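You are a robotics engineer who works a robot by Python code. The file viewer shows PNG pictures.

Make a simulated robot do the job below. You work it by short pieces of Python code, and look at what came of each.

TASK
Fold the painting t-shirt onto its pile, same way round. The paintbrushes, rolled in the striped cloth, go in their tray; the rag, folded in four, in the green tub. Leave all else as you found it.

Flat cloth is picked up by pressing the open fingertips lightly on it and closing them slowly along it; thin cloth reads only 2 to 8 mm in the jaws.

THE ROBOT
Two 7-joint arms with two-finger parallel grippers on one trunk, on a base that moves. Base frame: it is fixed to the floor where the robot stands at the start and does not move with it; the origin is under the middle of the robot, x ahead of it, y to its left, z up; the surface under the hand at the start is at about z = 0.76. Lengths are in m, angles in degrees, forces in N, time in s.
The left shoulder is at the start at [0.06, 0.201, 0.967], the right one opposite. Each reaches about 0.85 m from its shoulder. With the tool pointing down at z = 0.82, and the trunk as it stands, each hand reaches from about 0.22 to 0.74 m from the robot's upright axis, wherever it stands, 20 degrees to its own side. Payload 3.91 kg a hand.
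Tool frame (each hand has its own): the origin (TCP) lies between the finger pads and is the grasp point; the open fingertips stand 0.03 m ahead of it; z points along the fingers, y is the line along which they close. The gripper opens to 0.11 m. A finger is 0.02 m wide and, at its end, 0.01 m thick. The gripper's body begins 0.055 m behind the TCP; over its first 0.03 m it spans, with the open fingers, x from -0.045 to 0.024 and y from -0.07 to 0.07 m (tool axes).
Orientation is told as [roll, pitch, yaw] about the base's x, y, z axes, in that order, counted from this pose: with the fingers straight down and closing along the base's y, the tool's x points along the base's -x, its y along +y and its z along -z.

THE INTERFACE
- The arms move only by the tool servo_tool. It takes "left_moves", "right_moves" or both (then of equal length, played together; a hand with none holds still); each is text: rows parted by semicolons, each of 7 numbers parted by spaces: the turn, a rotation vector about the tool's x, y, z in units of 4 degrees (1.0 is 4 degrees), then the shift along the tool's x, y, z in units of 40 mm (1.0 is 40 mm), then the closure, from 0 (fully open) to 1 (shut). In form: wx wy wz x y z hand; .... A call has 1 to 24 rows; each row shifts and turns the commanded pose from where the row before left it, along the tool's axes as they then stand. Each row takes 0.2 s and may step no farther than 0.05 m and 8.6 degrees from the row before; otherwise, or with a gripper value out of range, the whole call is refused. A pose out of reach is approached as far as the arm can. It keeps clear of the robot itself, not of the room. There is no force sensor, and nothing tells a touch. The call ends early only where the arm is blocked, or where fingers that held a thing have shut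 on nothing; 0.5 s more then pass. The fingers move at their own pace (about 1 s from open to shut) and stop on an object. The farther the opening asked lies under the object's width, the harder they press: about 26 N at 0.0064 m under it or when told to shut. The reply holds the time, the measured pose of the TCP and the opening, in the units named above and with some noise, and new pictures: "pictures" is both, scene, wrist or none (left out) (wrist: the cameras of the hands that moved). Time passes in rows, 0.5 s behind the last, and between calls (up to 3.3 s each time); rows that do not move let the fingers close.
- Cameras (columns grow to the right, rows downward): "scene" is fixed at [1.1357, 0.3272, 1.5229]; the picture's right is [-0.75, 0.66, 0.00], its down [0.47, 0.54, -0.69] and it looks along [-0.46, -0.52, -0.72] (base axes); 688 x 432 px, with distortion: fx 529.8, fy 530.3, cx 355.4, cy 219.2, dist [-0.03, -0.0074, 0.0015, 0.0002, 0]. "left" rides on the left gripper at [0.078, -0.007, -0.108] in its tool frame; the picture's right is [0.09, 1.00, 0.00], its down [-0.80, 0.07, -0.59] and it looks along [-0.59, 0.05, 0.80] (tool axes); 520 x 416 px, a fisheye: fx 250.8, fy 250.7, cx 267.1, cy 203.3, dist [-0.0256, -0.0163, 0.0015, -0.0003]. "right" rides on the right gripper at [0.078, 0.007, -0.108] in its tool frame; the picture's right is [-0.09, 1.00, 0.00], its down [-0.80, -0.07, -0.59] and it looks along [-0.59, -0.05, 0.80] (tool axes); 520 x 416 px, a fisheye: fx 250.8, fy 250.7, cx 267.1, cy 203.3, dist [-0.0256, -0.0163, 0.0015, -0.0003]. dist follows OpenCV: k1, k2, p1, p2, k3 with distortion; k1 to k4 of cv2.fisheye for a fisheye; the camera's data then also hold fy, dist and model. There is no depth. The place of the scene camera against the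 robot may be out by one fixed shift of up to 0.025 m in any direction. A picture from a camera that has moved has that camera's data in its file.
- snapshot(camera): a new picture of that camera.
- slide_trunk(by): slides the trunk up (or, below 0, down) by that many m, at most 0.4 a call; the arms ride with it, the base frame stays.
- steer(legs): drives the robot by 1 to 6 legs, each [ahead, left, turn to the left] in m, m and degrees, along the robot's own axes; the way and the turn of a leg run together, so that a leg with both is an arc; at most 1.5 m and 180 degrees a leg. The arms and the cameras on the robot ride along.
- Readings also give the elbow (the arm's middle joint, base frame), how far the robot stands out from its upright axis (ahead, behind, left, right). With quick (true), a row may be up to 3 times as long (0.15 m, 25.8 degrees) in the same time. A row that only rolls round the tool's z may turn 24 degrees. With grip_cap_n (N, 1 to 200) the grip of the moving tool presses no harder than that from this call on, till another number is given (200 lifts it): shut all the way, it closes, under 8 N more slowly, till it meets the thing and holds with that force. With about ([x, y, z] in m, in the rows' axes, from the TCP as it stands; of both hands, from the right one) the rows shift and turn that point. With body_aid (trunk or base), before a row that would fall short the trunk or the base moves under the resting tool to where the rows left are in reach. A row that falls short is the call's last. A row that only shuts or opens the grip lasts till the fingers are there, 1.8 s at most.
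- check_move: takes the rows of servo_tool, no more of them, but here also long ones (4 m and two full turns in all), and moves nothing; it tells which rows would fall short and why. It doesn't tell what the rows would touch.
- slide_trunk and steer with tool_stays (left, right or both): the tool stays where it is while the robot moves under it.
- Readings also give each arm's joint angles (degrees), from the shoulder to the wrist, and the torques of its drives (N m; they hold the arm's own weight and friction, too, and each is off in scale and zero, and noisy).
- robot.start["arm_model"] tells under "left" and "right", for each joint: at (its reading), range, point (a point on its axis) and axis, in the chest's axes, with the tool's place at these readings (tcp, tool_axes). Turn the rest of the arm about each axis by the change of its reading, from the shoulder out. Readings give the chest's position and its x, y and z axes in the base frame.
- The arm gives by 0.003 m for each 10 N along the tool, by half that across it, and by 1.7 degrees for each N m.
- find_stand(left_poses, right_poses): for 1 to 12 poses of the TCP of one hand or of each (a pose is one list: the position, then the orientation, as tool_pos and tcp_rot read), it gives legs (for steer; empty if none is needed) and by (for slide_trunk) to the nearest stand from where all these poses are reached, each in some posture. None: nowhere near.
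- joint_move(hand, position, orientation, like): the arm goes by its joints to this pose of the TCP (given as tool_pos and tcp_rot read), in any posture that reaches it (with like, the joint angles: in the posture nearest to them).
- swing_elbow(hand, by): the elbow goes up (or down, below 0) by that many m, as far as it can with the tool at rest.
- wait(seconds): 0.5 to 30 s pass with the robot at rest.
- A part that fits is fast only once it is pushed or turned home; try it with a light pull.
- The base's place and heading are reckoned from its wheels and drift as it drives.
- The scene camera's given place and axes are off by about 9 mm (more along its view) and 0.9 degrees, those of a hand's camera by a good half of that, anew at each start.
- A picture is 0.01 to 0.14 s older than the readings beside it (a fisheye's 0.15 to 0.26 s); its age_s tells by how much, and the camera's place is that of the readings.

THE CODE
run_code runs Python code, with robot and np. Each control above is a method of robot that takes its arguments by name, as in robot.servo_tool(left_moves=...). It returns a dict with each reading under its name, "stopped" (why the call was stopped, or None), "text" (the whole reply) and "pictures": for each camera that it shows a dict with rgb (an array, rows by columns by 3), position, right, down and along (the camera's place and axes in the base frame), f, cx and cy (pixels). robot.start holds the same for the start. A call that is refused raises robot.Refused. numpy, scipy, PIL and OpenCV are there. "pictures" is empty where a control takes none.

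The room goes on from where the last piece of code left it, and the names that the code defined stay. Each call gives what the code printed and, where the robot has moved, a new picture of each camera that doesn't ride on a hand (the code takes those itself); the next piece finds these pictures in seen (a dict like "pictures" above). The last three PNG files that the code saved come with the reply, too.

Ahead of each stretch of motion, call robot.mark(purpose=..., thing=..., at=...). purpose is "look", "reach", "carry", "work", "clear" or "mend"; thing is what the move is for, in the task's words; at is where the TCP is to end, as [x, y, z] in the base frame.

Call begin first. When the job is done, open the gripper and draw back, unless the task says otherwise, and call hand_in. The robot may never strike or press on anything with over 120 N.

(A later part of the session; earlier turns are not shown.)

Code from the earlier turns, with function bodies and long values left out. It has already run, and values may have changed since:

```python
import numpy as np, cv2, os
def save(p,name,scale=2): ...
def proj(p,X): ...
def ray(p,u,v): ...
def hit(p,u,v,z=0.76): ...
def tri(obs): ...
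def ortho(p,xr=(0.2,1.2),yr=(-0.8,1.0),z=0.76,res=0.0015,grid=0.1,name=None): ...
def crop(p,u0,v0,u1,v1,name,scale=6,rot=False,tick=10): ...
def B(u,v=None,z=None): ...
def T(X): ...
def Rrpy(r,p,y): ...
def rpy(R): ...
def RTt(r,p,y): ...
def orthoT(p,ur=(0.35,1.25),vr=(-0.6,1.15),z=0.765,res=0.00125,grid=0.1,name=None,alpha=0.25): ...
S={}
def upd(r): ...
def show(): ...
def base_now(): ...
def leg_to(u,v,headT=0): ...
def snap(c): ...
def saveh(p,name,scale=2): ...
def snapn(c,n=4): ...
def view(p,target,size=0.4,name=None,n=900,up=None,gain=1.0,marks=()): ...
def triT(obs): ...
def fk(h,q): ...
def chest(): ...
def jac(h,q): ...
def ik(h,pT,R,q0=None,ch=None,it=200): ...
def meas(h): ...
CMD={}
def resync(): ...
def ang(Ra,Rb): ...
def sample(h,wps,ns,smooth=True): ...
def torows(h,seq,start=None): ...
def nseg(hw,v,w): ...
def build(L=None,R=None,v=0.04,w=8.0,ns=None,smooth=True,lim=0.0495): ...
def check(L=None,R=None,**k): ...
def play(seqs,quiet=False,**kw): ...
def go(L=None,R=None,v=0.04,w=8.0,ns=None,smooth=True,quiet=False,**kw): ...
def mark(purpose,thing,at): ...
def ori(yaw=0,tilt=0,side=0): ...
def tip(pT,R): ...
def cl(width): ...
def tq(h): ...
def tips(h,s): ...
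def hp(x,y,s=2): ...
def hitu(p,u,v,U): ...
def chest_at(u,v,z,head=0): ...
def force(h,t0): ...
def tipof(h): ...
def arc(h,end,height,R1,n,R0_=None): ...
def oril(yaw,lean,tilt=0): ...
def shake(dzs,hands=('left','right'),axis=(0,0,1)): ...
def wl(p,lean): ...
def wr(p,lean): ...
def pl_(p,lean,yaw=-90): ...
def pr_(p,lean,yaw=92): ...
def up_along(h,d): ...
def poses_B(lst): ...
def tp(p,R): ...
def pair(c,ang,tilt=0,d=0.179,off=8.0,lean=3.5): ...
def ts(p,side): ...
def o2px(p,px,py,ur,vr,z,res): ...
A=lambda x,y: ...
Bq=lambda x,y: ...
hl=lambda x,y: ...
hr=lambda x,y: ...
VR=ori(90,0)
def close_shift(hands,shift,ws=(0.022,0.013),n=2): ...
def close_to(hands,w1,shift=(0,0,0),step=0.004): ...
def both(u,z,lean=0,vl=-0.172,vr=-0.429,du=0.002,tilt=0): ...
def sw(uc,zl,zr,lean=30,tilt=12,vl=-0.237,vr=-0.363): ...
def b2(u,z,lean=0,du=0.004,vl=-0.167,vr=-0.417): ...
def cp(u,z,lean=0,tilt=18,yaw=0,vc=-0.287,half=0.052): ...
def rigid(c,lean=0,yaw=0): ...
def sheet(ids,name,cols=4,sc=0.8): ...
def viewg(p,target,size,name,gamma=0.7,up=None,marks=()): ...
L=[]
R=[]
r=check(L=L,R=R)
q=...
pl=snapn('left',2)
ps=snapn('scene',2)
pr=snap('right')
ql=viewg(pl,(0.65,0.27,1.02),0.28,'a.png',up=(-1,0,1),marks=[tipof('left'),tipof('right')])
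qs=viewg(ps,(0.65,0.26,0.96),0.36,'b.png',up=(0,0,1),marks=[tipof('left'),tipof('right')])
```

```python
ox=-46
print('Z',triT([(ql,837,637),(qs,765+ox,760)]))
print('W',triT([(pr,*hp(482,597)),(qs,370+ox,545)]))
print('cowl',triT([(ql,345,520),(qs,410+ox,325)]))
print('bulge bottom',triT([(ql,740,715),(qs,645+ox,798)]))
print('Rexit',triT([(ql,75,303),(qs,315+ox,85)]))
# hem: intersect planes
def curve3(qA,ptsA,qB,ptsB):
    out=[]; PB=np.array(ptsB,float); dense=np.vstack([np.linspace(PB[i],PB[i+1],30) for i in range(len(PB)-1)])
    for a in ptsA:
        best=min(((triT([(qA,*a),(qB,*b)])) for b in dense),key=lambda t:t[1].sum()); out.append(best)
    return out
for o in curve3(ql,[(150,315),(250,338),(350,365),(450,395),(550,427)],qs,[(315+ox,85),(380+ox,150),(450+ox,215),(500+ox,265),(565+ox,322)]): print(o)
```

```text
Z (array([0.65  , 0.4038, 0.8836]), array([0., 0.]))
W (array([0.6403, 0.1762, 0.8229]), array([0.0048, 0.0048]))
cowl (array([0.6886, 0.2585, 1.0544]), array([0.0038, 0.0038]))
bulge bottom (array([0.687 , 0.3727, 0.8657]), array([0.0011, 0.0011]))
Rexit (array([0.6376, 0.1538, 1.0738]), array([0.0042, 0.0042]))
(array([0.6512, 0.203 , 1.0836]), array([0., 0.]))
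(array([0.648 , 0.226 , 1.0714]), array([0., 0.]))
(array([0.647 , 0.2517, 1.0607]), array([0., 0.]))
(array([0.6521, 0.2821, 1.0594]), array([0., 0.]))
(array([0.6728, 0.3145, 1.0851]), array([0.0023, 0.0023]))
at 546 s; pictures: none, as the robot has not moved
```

```python
RLs=ori(-190,0)
way=[(0.595,1.015,0.985),(0.60,0.985,0.957),(0.66,0.925,0.90),(0.72,0.885,0.862),(0.78,0.875,0.855)]
L=[(*tp((u-0.004*i,0.358,zl),RLs),None) for i,(u,zr,zl) in enumerate(way)]; R=[(*tp((u,0.143,zr),VR),None) for u,zr,zl in way]
r=check(L=L,R=R); print(r['text'][:300])
q=None
for p_,R_,_ in L: q,e=ik('left',p_,R_,q); print(q,e)
if 'every row' in r['text']:
    mark('work','rag',L[-1][0])
    go(L=L,R=R,ns=[5,3,5,4,4])
    pl=snapn('left',2); ps=snapn('scene',2); pr=snap('right')
    saveh(pl,'l.png'); saveh(pr,'r.png'); qs=viewg(ps,(0.72,0.26,0.8),0.42,'b.png')
```

```text
rows [3, 1, 3, 2, 2] | every row is in reach
every row is in reach
[ -11.8   31.     8.3  112.5  -31.8   48.4 -147.2] 0.0
[ -11.6   34.7    6.6  113.3  -34.3   43.8 -145.5] 0.0
[  -8.6   47.4    4.5  102.1  -36.6   40.9 -148.2] 0.0001
[  -5.7   57.4    4.9   88.5  -36.3   43.4 -153. ] 0.0001
[  -3.8   64.2    6.8   73.4  -34.6   50.6 -159. ] 0.0001
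rows 21 err mm/deg {'left': (array([ 0. , -0.8, -0.7]), np.float64(0.2)), 'right': (array([-0.1,  1. ,  0.6]), np.float64(0.1))}
left T [0.764  0.3572 0.8843] rpyT [2.0e-01 1.0e-01 1.7e+02] w 0.0026 q [-3.7, 63.9, 7.0, 74.1, -34.8, 50.1, -158.8] elbT [0.56 0.48 1.29]
right T [0.7799 0.144  0.9056] rpyT [ 0.1  0.1 90. ] w 0.0019 q [3.7, 65.6, 22.6, 69.9, -48.6, 60.0, -52.8] elbT [ 0.56 -0.02  1.27]
base T [0.188 0.248] head 0.4 chest z 1.1436 clock 550.8 stopped None
at 551 s; pictures: scene, l.png, r.png, b.png
```

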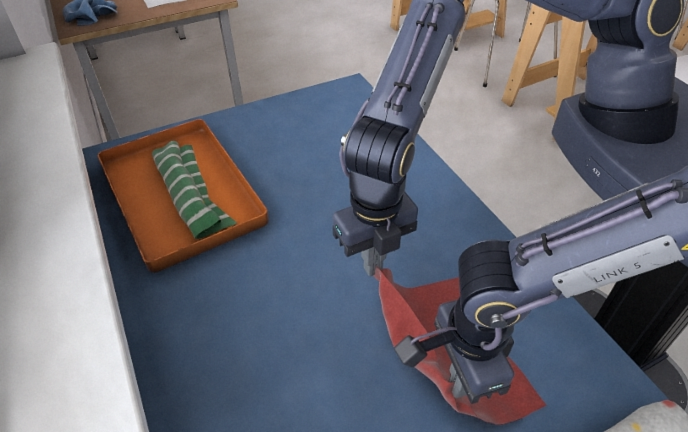

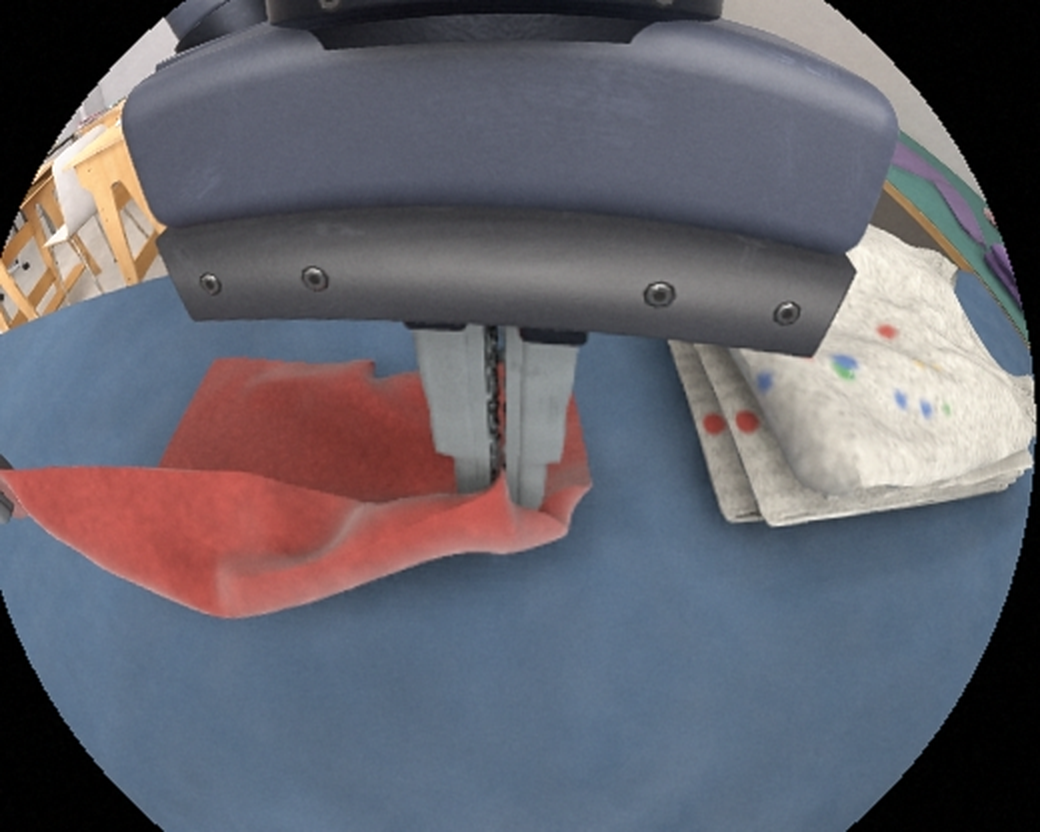

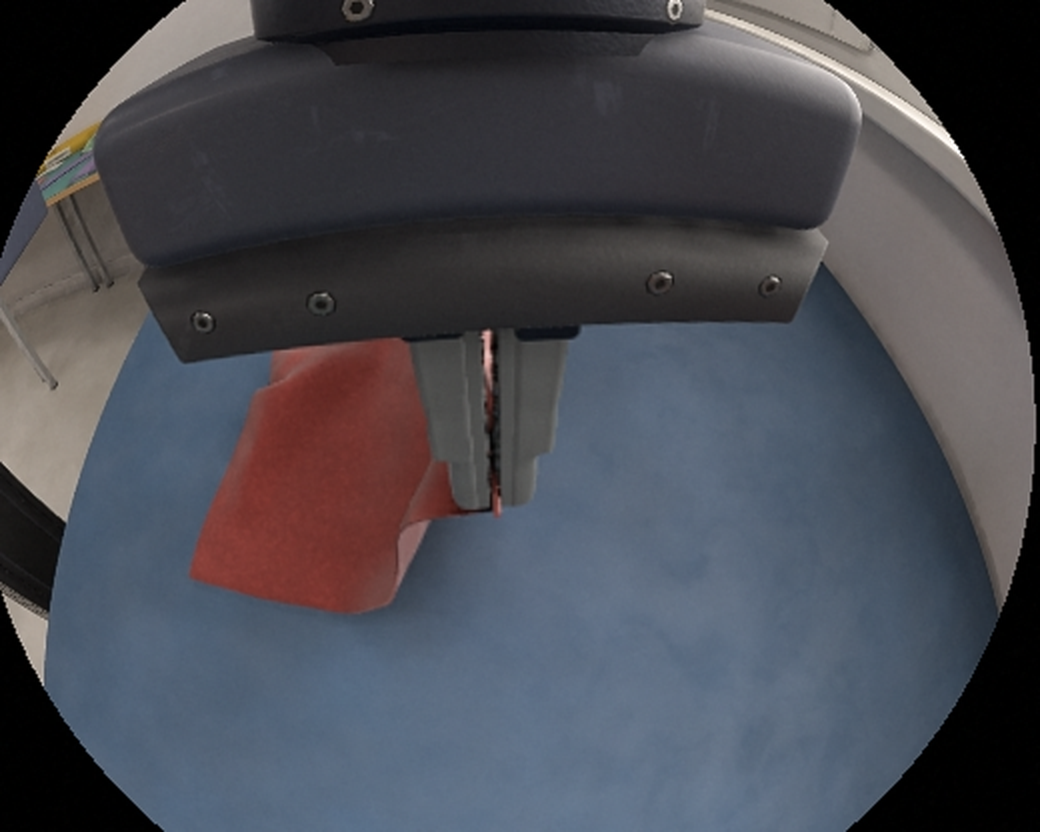

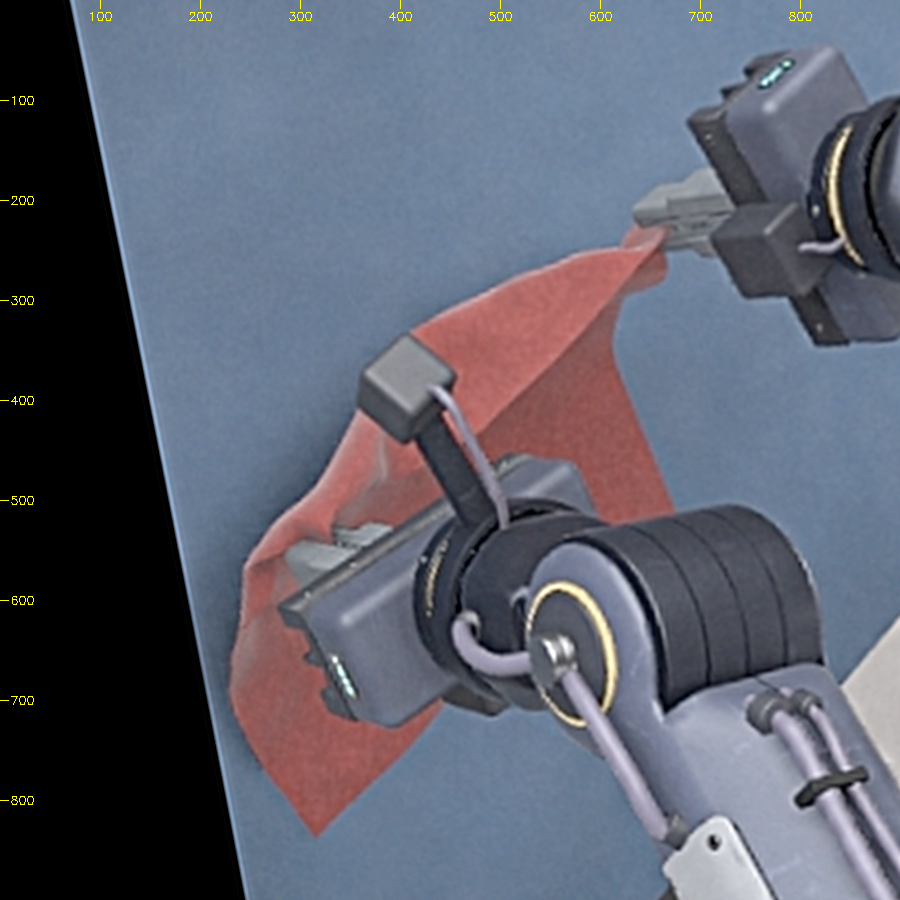

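```python
a=orthoT(pl,(0.55,0.87),(0.08,0.48),z=0.764,res=0.0004,grid=0.02,name='a.png',alpha=0.2)
b=orthoT(pr,(0.55,0.87),(0.08,0.48),z=0.764,res=0.0004,grid=0.02,name='b.png',alpha=0.2)
c=orthoT(ps,(0.55,0.87),(0.08,0.48),z=0.764,res=0.0004,grid=0.02,name='c.png',alpha=0.2)
```

```text
at 551 s; pictures: a.png, b.png, c.png
```

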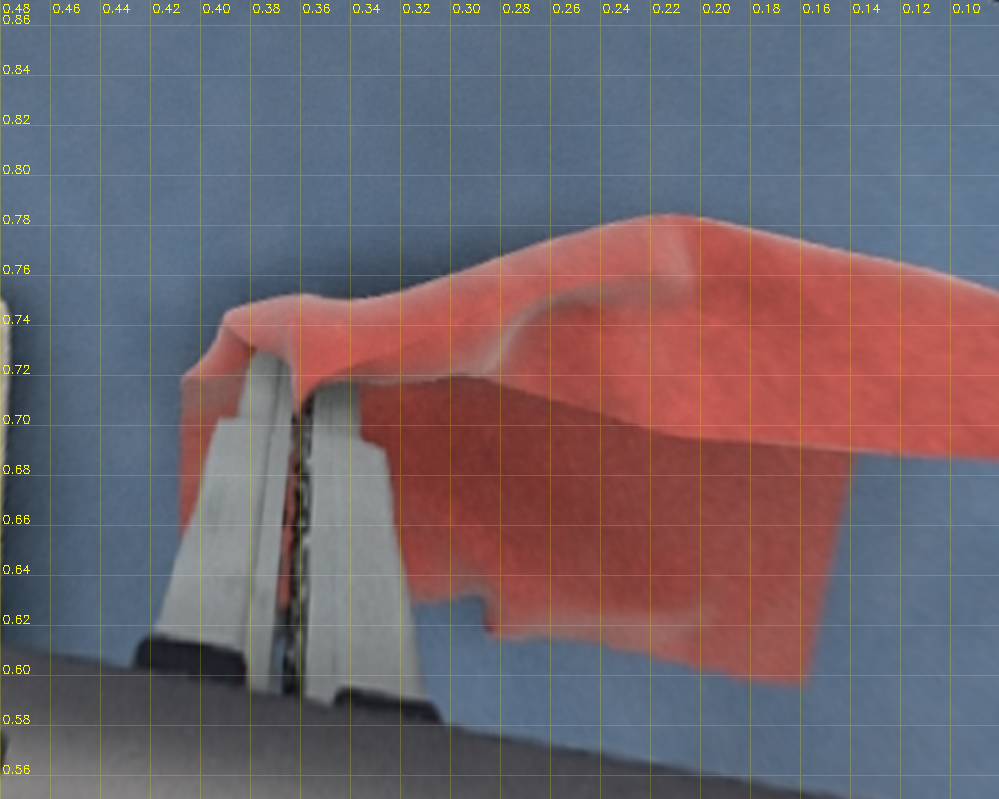

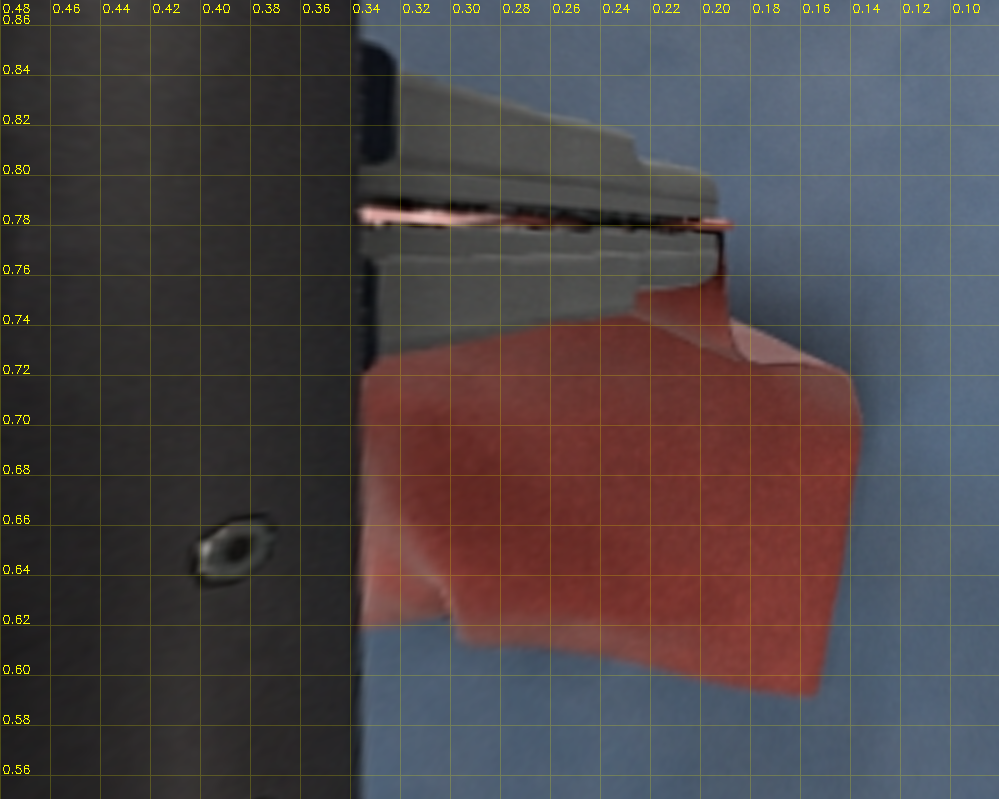

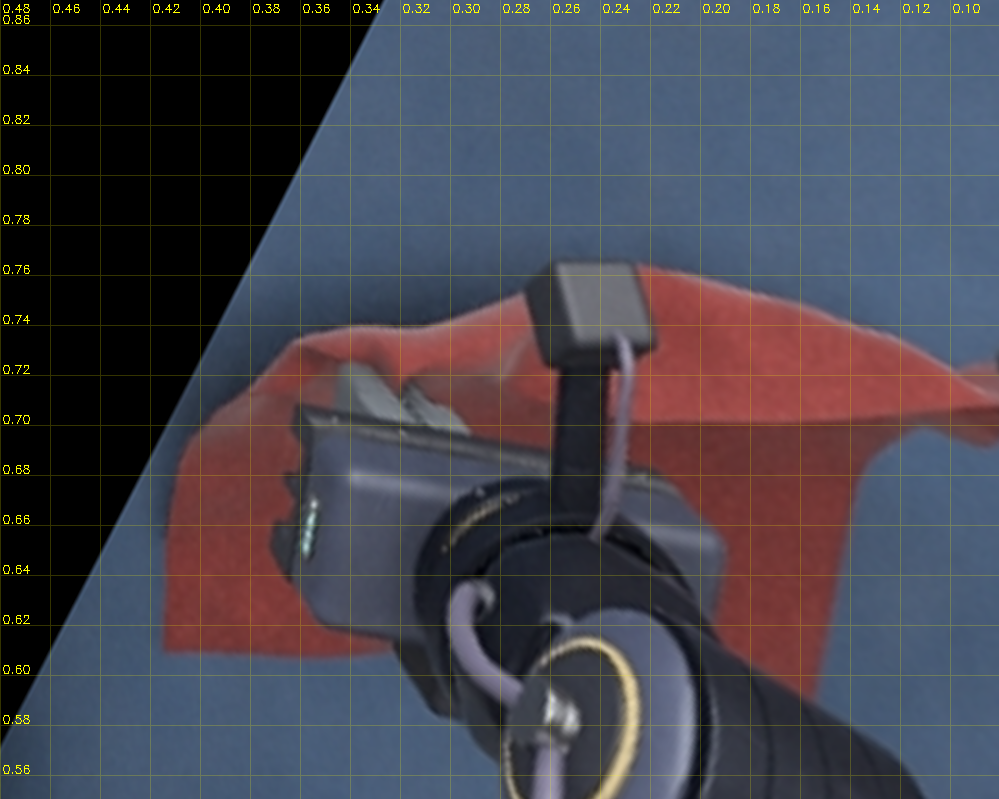

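```python
wr=[((0.742,0.148,0.868),0),((0.69,0.155,0.845),10),((0.64,0.161,0.81),20),((0.616,0.163,0.785),25)]
wl=[((0.758,0.372,0.838),-192),((0.735,0.378,0.825),-195),((0.705,0.381,0.805),-198),((0.686,0.381,0.790),-200)]
L=[(*tp(p,ori(y,0)),None) for p,y in wl]; R=[(*tp(p,oril(85,le)),None) for p,le in wr]
print([round(float(np.linalg.norm(np.array(a[0])-b[0])),3) for a,b in zip(wl,wr)])
r=check(L=L,R=R); print(r['text'][:300])
if 'every row' in r['text']:
    mark('work','rag',R[-1][0])
    go(L=L,R=R,ns=[4,4,4,3])
    pl=snapn('left',2); ps=snapn('scene',2); pr=snap('right')
    saveh(pl,'l.png'); saveh(pr,'r.png'); c=orthoT(ps,(0.52,0.84),(0.08,0.48),z=0.766,res=0.0004,grid=0.02,name='c.png',alpha=0.2)
```

```text
[0.227, 0.228, 0.229, 0.229]
rows [1, 2, 2, 1] | every row is in reach
every row is in reach
rows 15 err mm/deg {'left': (array([ 0.6, -0.3, -0.6]), np.float64(0.2)), 'right': (array([0.2, 1.1, 0.1]), np.float64(0.3))}
left T [0.6866 0.3807 0.8194] rpyT [ 2.000e-01 -1.000e-01  1.599e+02] w 0.0026 q [-1.5, 63.9, 2.5, 91.7, -43.6, 33.2, -158.9] elbT [0.56 0.49 1.29]
right T [0.6035 0.1641 0.8123] rpyT [-24.7  -2.2  85.3] w 0.0019 q [-7.1, 67.0, 5.8, 121.0, -136.2, 41.0, 57.4] elbT [0.56 0.04 1.28]
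base T [0.188 0.248] head 0.4 chest z 1.1439 clock 554.4 stopped None
at 554 s; pictures: scene, l.png, r.png, c.png
```

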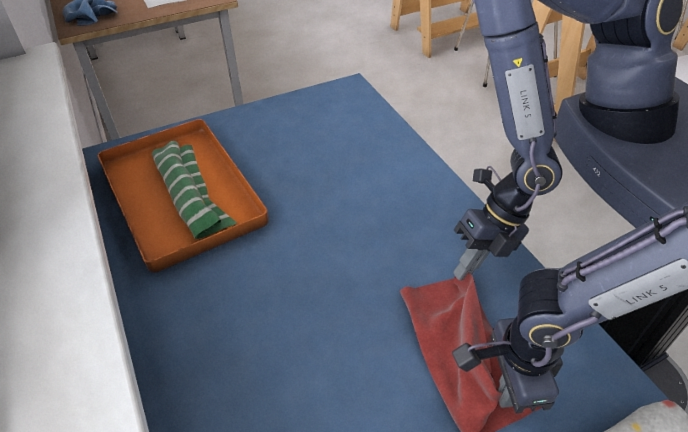

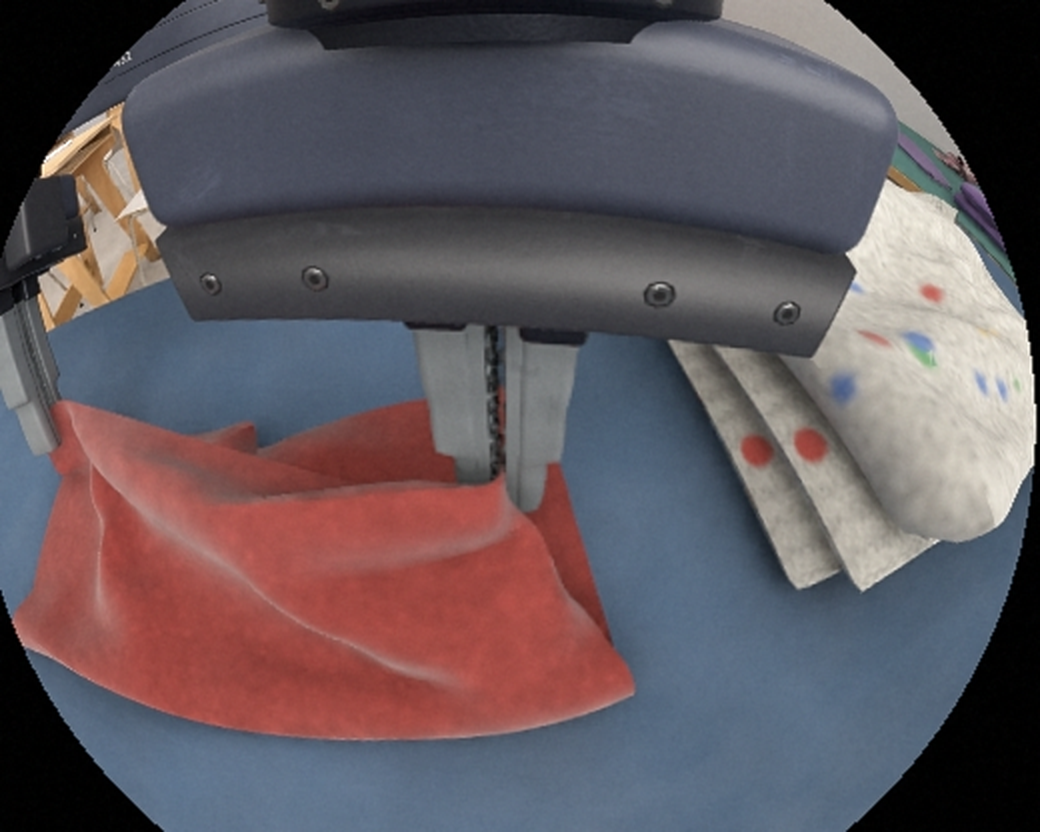

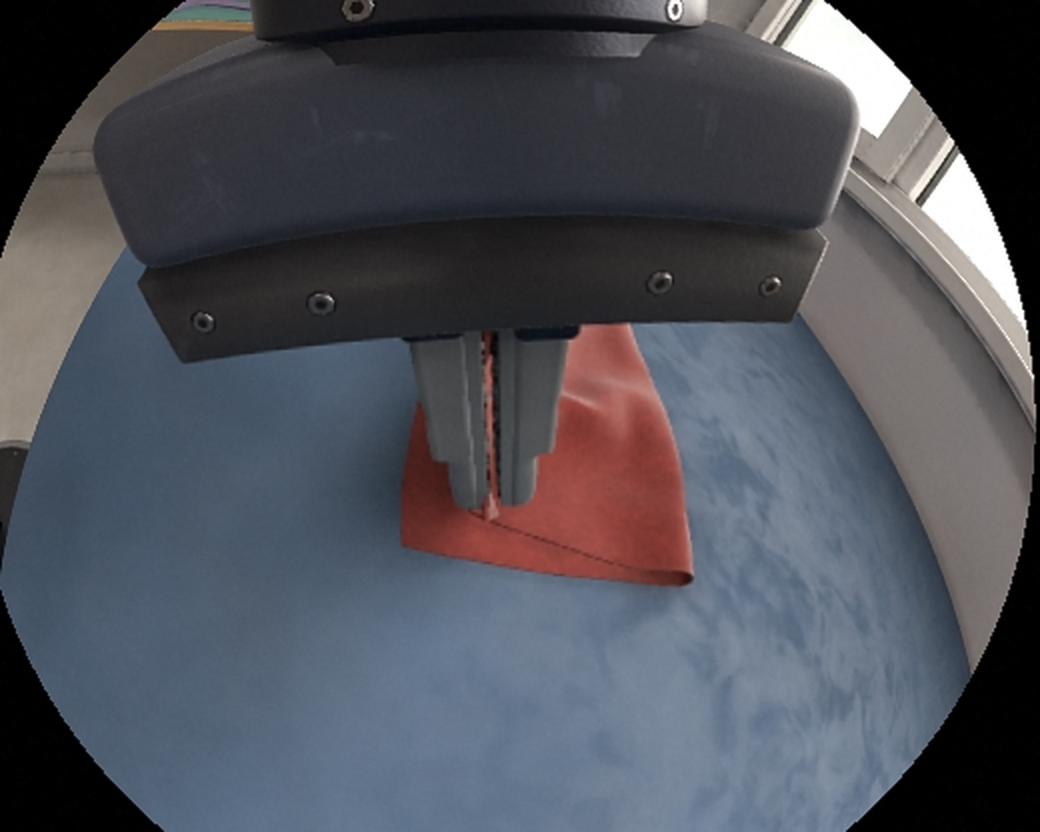

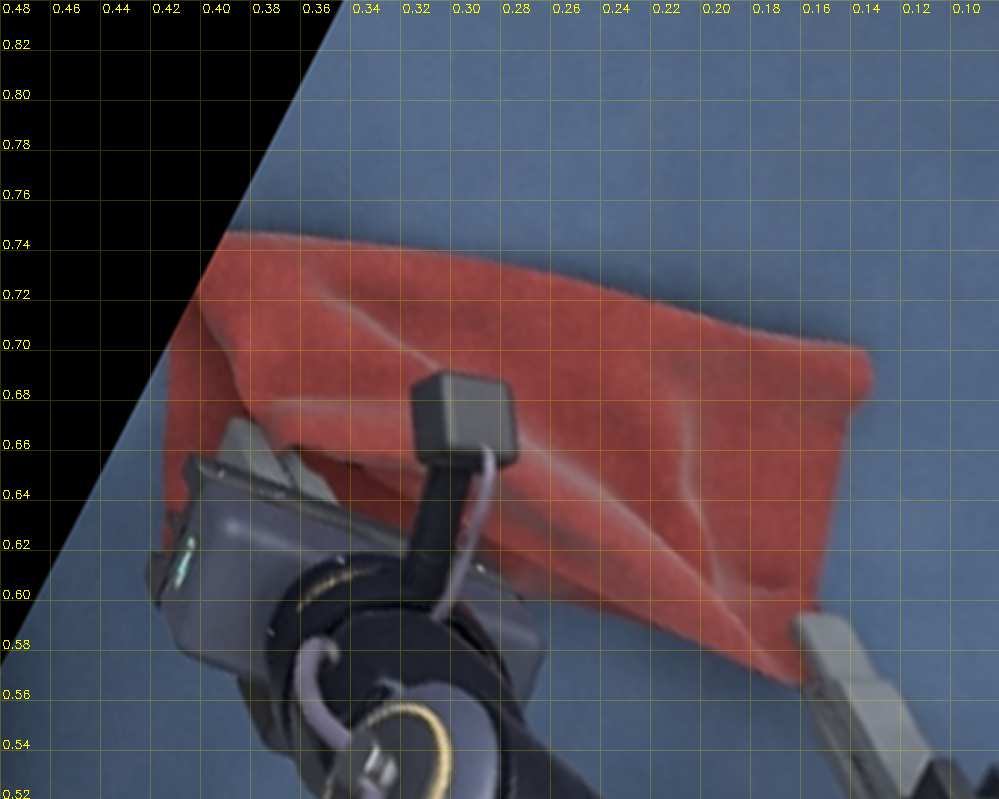

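```python
a=orthoT(pl,(0.52,0.84),(0.08,0.48),z=0.766,res=0.0004,grid=0.02,name='a.png',alpha=0.2)
b=orthoT(pr,(0.52,0.84),(0.08,0.48),z=0.766,res=0.0004,grid=0.02,name='b.png',alpha=0.2)
ql=viewg(pl,(0.68,0.33,0.78),0.2,'c.png',up=(-1,0,1),marks=[tipof('left')])
```

```text
at 554 s; pictures: a.png, b.png, c.png
```

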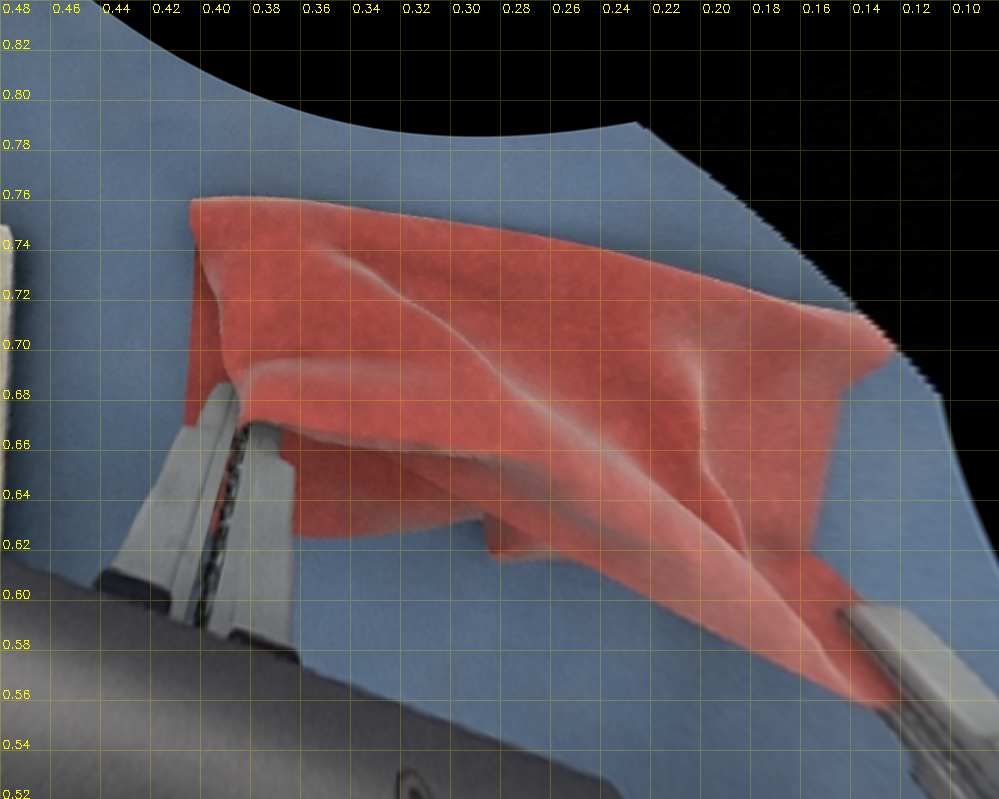

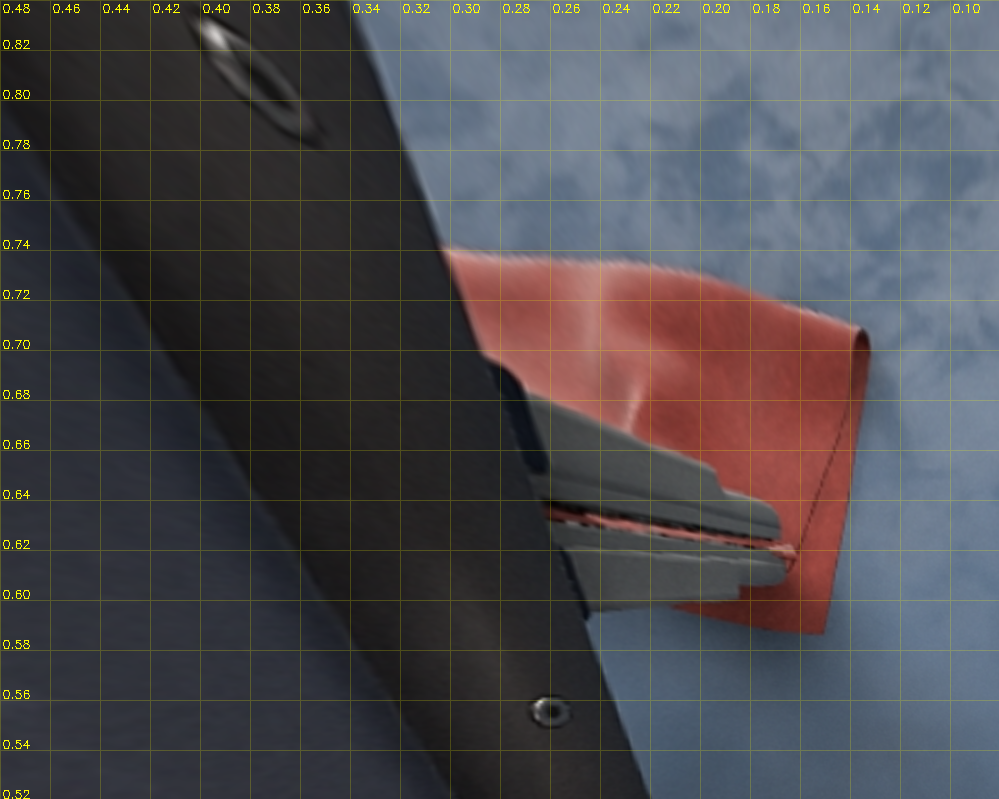

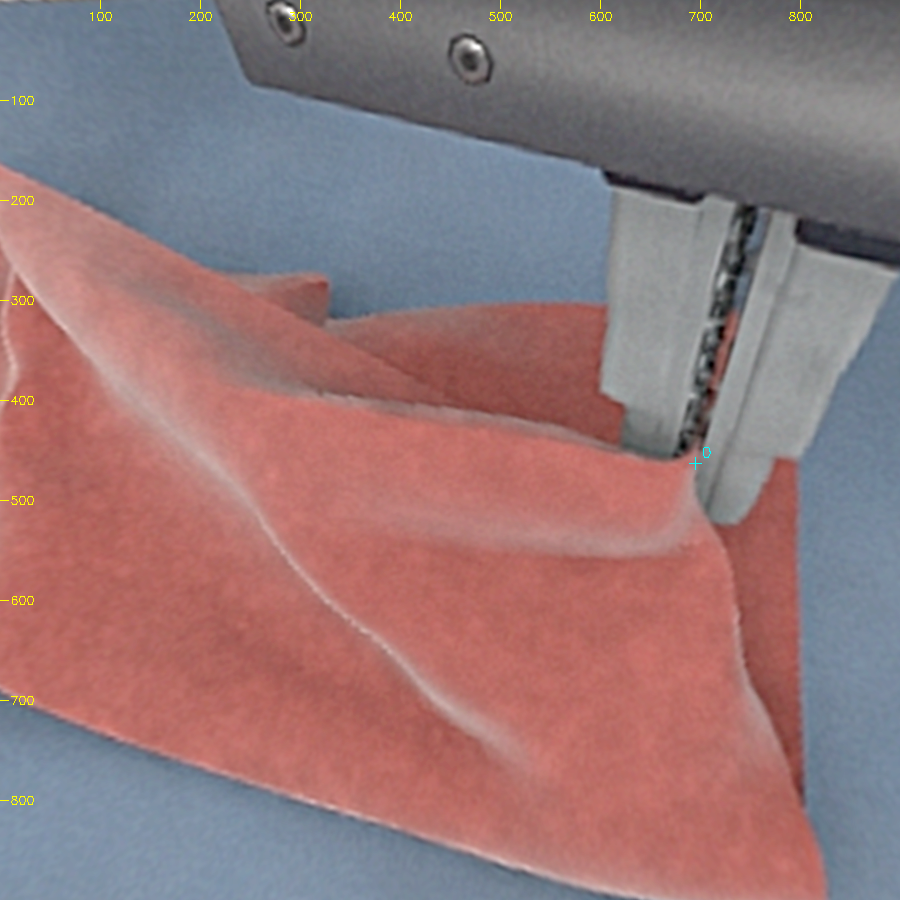

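```python
RLs=ori(-200,0); RRs=oril(85,25)
mark('work','rag',tip((0.607,0.159,0.773),RRs))
go(L=[(*tp((0.668,0.390,0.788),RLs),None),(*tp((0.662,0.392,0.779),RLs),None)],R=[(*tp((0.609,0.160,0.780),RRs),None),(*tp((0.607,0.159,0.774),RRs),None)],ns=[3,2])
pl=snap('left'); saveh(pl,'l0.png')
mark('clear','rag',(0.62,0.15,0.90))
pL=CMD['left'][0].copy(); pR=CMD['right'][0].copy()
go(L=[(pL+[0,0,0.002],None,cl(0.03)),(pL+[0,0,0.03],None,cl(0.03)),(pL+[0.0,0,0.10],ori(-185,0),cl(0.03))],
   R=[(pR+[0,0,0.005],None,cl(0.03)),(up_along('right',0.03)[0]+[0,0,0.005],None,cl(0.03)),(pR+[0.0,0,0.11],oril(85,10),cl(0.03))],ns=[3,2,3],smooth=False)
pl=snapn('left',2); ps=snapn('scene',2); pr=snapn('right',2)
a=orthoT(pl,(0.52,0.84),(0.08,0.48),z=0.766,res=0.0004,grid=0.02,name='a.png',alpha=0.2)
b=orthoT(pr,(0.52,0.84),(0.08,0.48),z=0.766,res=0.0004,grid=0.02,name='b.png',alpha=0.2)
```

```text
rows 5 err mm/deg {'left': (array([-0.7, -1.5,  0. ]), np.float64(0.5)), 'right': (array([-0.1,  1.6,  0.8]), np.float64(0.2))}
left T [0.6613 0.3905 0.809 ] rpyT [ 4.000e-01 -1.000e-01  1.598e+02] w 0.0026 q [-1.6, 63.2, 0.0, 97.1, -45.9, 28.1, -156.3] elbT [0.55 0.49 1.29]
right T [0.5943 0.1606 0.802 ] rpyT [-25.1  -2.1  85.4] w 0.0019 q [-5.6, 69.3, 6.1, 121.9, -139.5, 43.9, 59.6] elbT [0.57 0.04 1.27]
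base T [0.188 0.248] head 0.4 chest z 1.1439 clock 555.8 stopped None
rows 8 err mm/deg {'left': (array([-0.2, -1.2, -0.1]), np.float64(0.3)), 'right': (array([-0.1,  1.1,  0.5]), np.float64(0.4))}
left T [0.6618 0.3908 0.9089] rpyT [  0.2   0.2 175.1] w 0.0306 q [-4.4, 48.6, 2.7, 101.6, -37.2, 37.9, -147.7] elbT [0.51 0.51 1.36]
right T [0.5942 0.1601 0.9117] rpyT [-10.3  -0.8  85.2] w 0.0299 q [-13.2, 45.7, 5.2, 120.5, -71.8, 27.4, -1.4] elbT [0.49 0.02 1.38]
base T [0.188 0.248] head 0.4 chest z 1.1434 clock 558.0 stopped None
at 558 s; pictures: scene, l0.png, a.png, b.png
```

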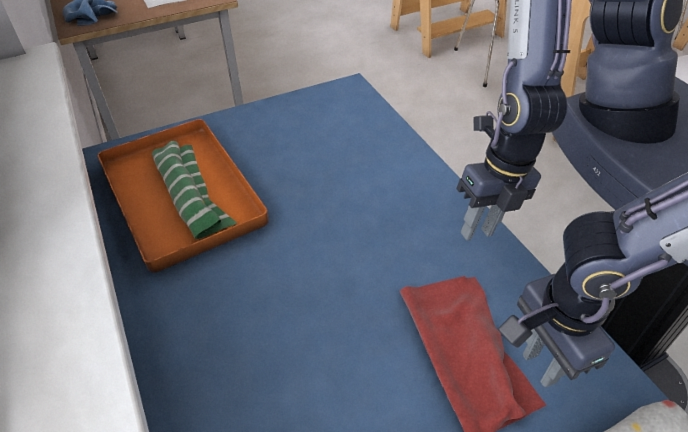

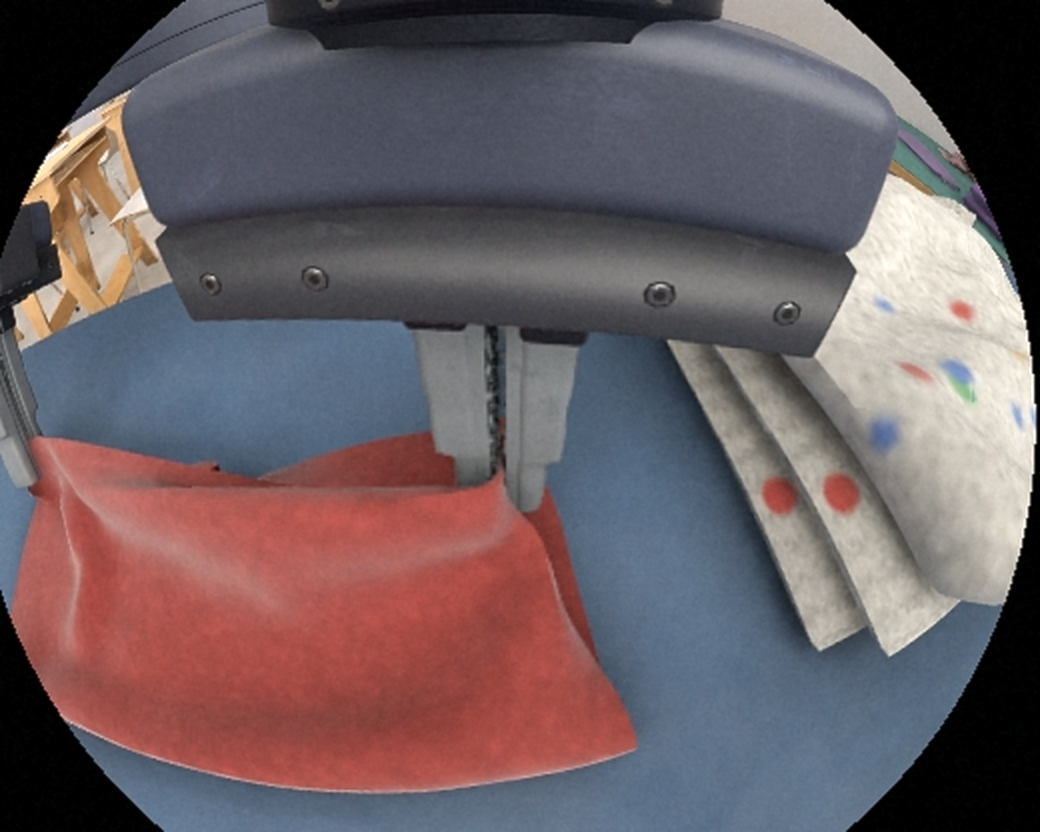

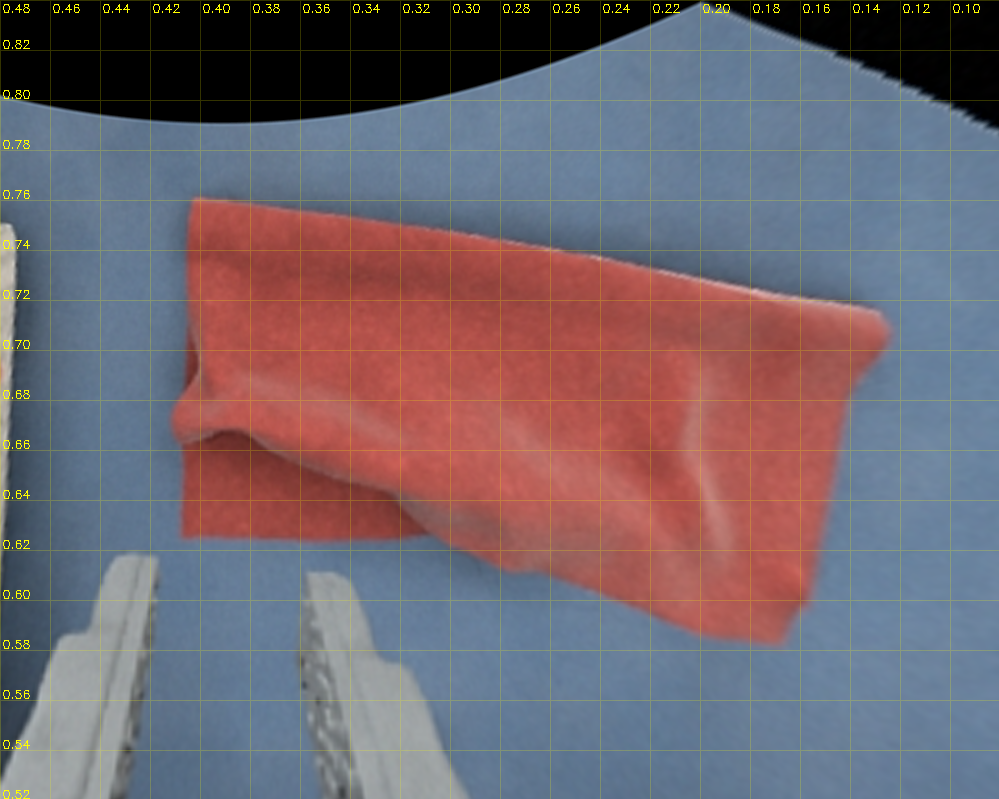

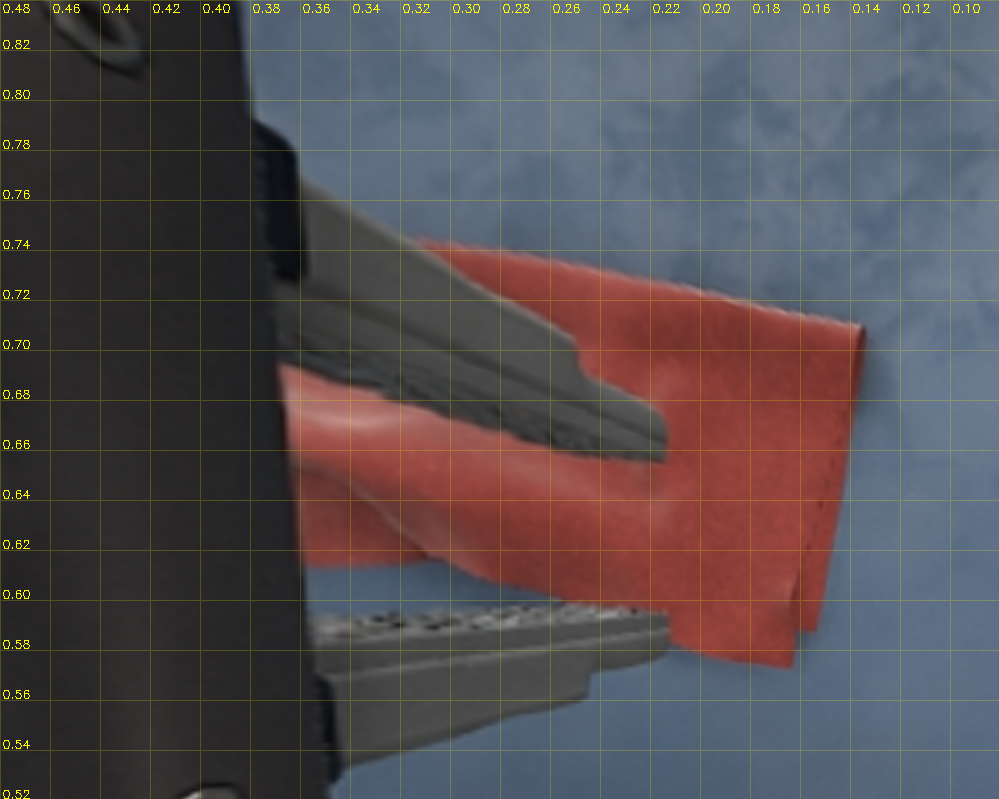

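```python
pl=snapn('left',6); ps=snapn('scene',8); pr=snapn('right',6)
ql=viewg(pl,(0.67,0.365,0.775),0.14,'a.png',up=(1,0,0),gamma=0.9); qs=viewg(ps,(0.66,0.365,0.775),0.16,'b.png',up=(0,0,1),gamma=0.9); qr=viewg(pr,(0.66,0.34,0.775),0.16,'c.png',up=(0,0,1),gamma=0.9)
```

```text
at 558 s; pictures: a.png, b.png, c.png
```

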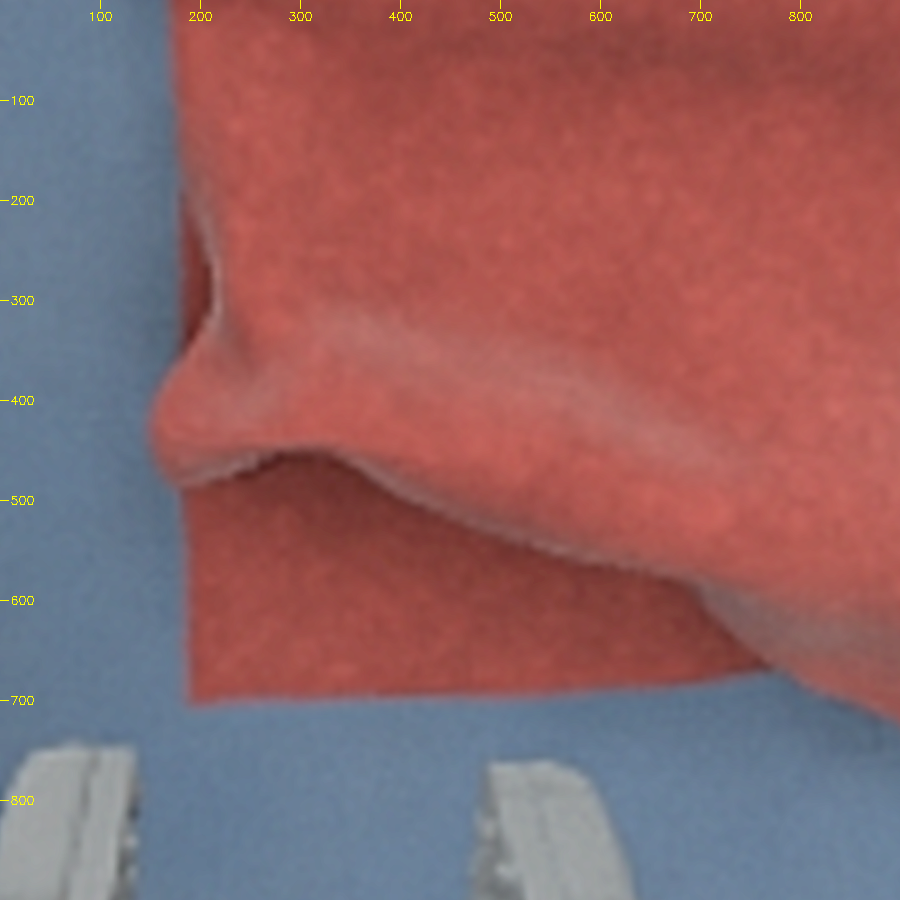

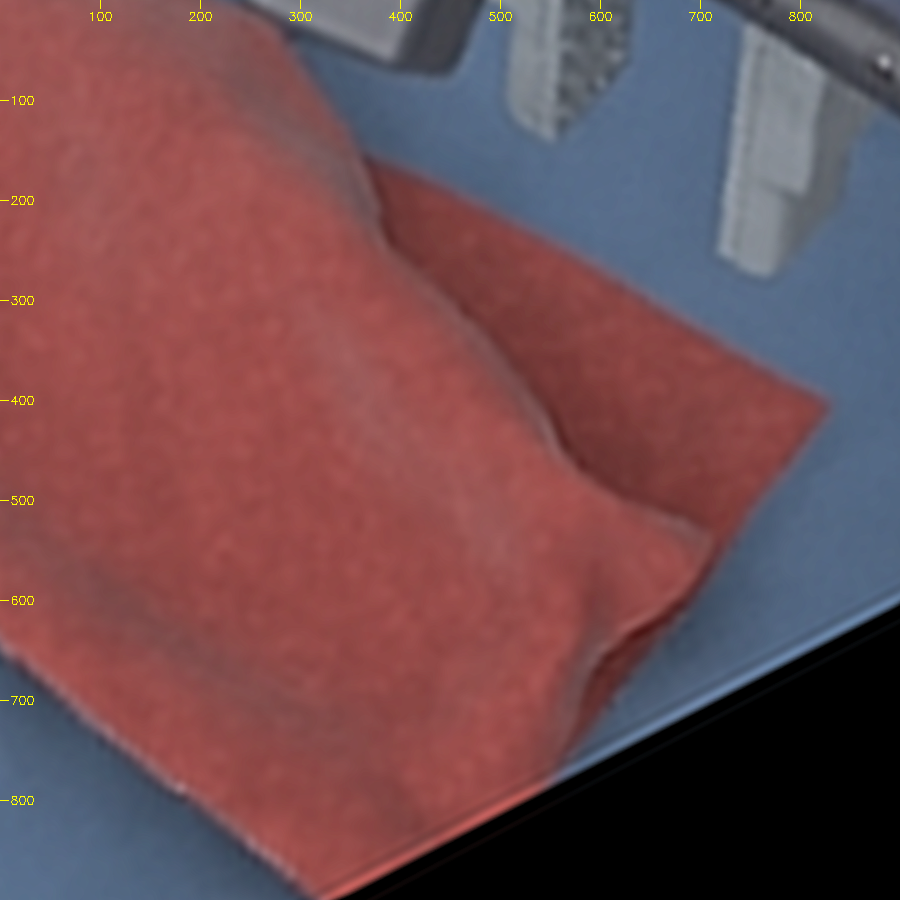

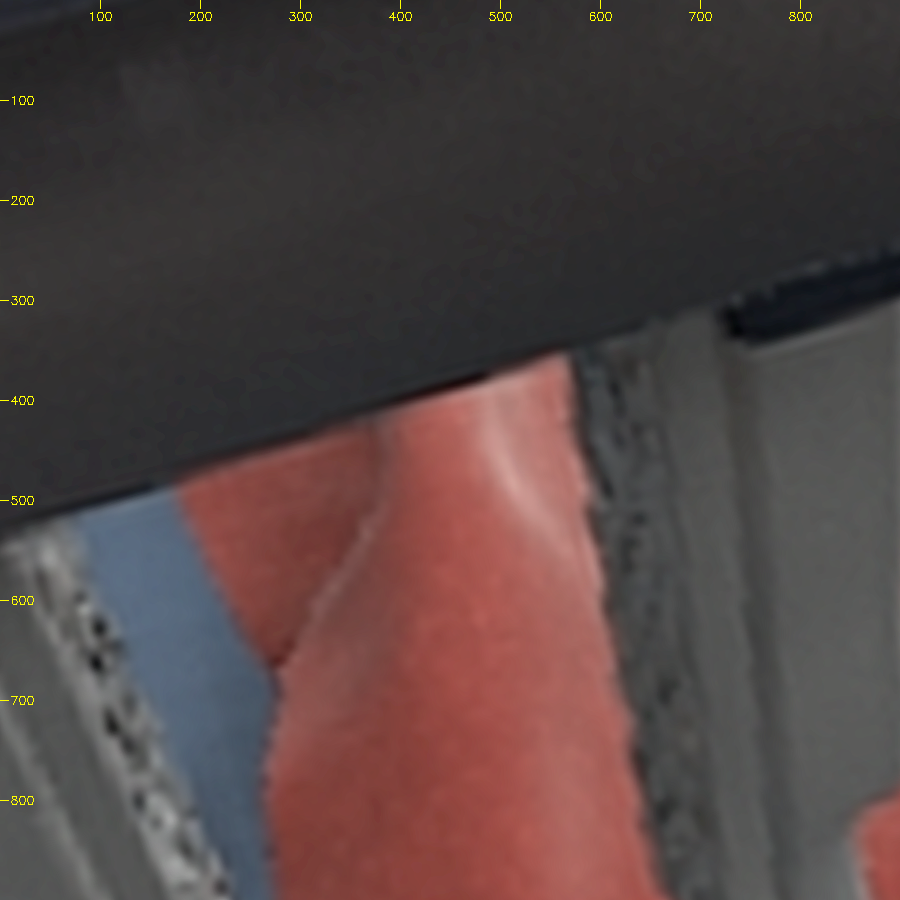

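```python
RLs=ori(-98,0)
mark('mend','rag',tip((0.675,0.39,0.772),RLs))
go(L=[(*tp((0.675,0.388,0.812),RLs),cl(0.045))],ns=[10])
pl2=snapn('left',4); saveh(pl2,'l.png'); ql2=viewg(pl2,(0.67,0.39,0.775),0.12,'a.png',up=(0,0,1),gamma=0.9)
```

```text
Traceback (most recent call last):
  File "code181", line 3, in <module>
    go(L=[(*tp((0.675,0.388,0.812),RLs),cl(0.045))],ns=[10])
    ~~^^^^^^^^^^^^^^^^^^^^^^^^^^^^^^^^^^^^^^^^^^^^^^^^^^^^^^
  File "code8", line 85, in go
    seqs,ns=build(L,R,v=v,w=w,ns=ns,smooth=smooth,lim=0.148 if kw.get('quick') else 0.0495); return play(seqs,quiet,**kw)
                                                                                                    ~~~~^^^^^^^^^^^^^^^^^
  File "code8", line 75, in play
    r=upd(robot.servo_tool(**{h+'_moves':torows(h,s[a:b]) for h,s in seqs.items()},**kw))
          ~~~~~~~~~~~~~~~~^^^^^^^^^^^^^^^^^^^^^^^^^^^^^^^^^^^^^^^^^^^^^^^^^^^^^^^^^^^^^^
Refused: row 1 steps farther than a row can; nothing moved
at 558 s; pictures: scene
```

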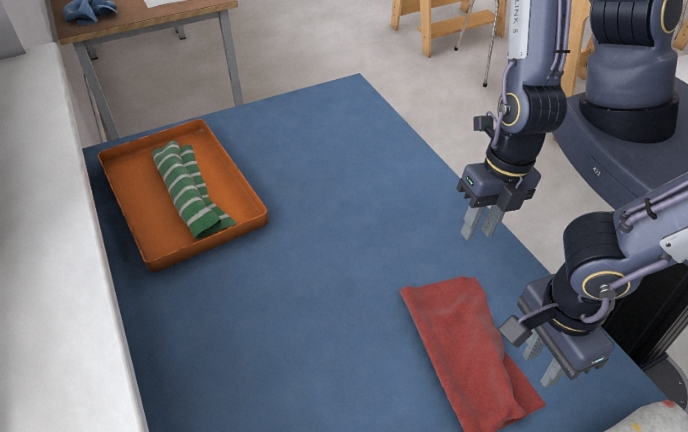

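```python
go(L=[(*tp((0.675,0.388,0.812),RLs),cl(0.045))],ns=[11])
pl2=snapn('left',4); saveh(pl2,'l.png'); ql2=viewg(pl2,(0.67,0.39,0.775),0.12,'a.png',up=(0,0,1),gamma=0.9)
```

```text
rows 11 err mm/deg {'left': (array([ 0.3, -0.9, -0.3]), np.float64(0.4))}
left T [0.6753 0.3871 0.8417] rpyT [ -0.2  -0.1 -97.7] w 0.0454 q [-16.1, 61.3, -17.2, 95.7, -10.5, 27.2, -81.1] elbT [0.54 0.43 1.33]
right T [0.5942 0.1604 0.9116] rpyT [-10.2  -0.7  85.1] w 0.0299 q [-13.3, 45.9, 5.1, 120.4, -72.0, 27.3, -1.1] elbT [0.49 0.02 1.38]
base T [0.188 0.248] head 0.4 chest z 1.1444 clock 560.8 stopped None
at 561 s; pictures: scene, l.png, a.png
```

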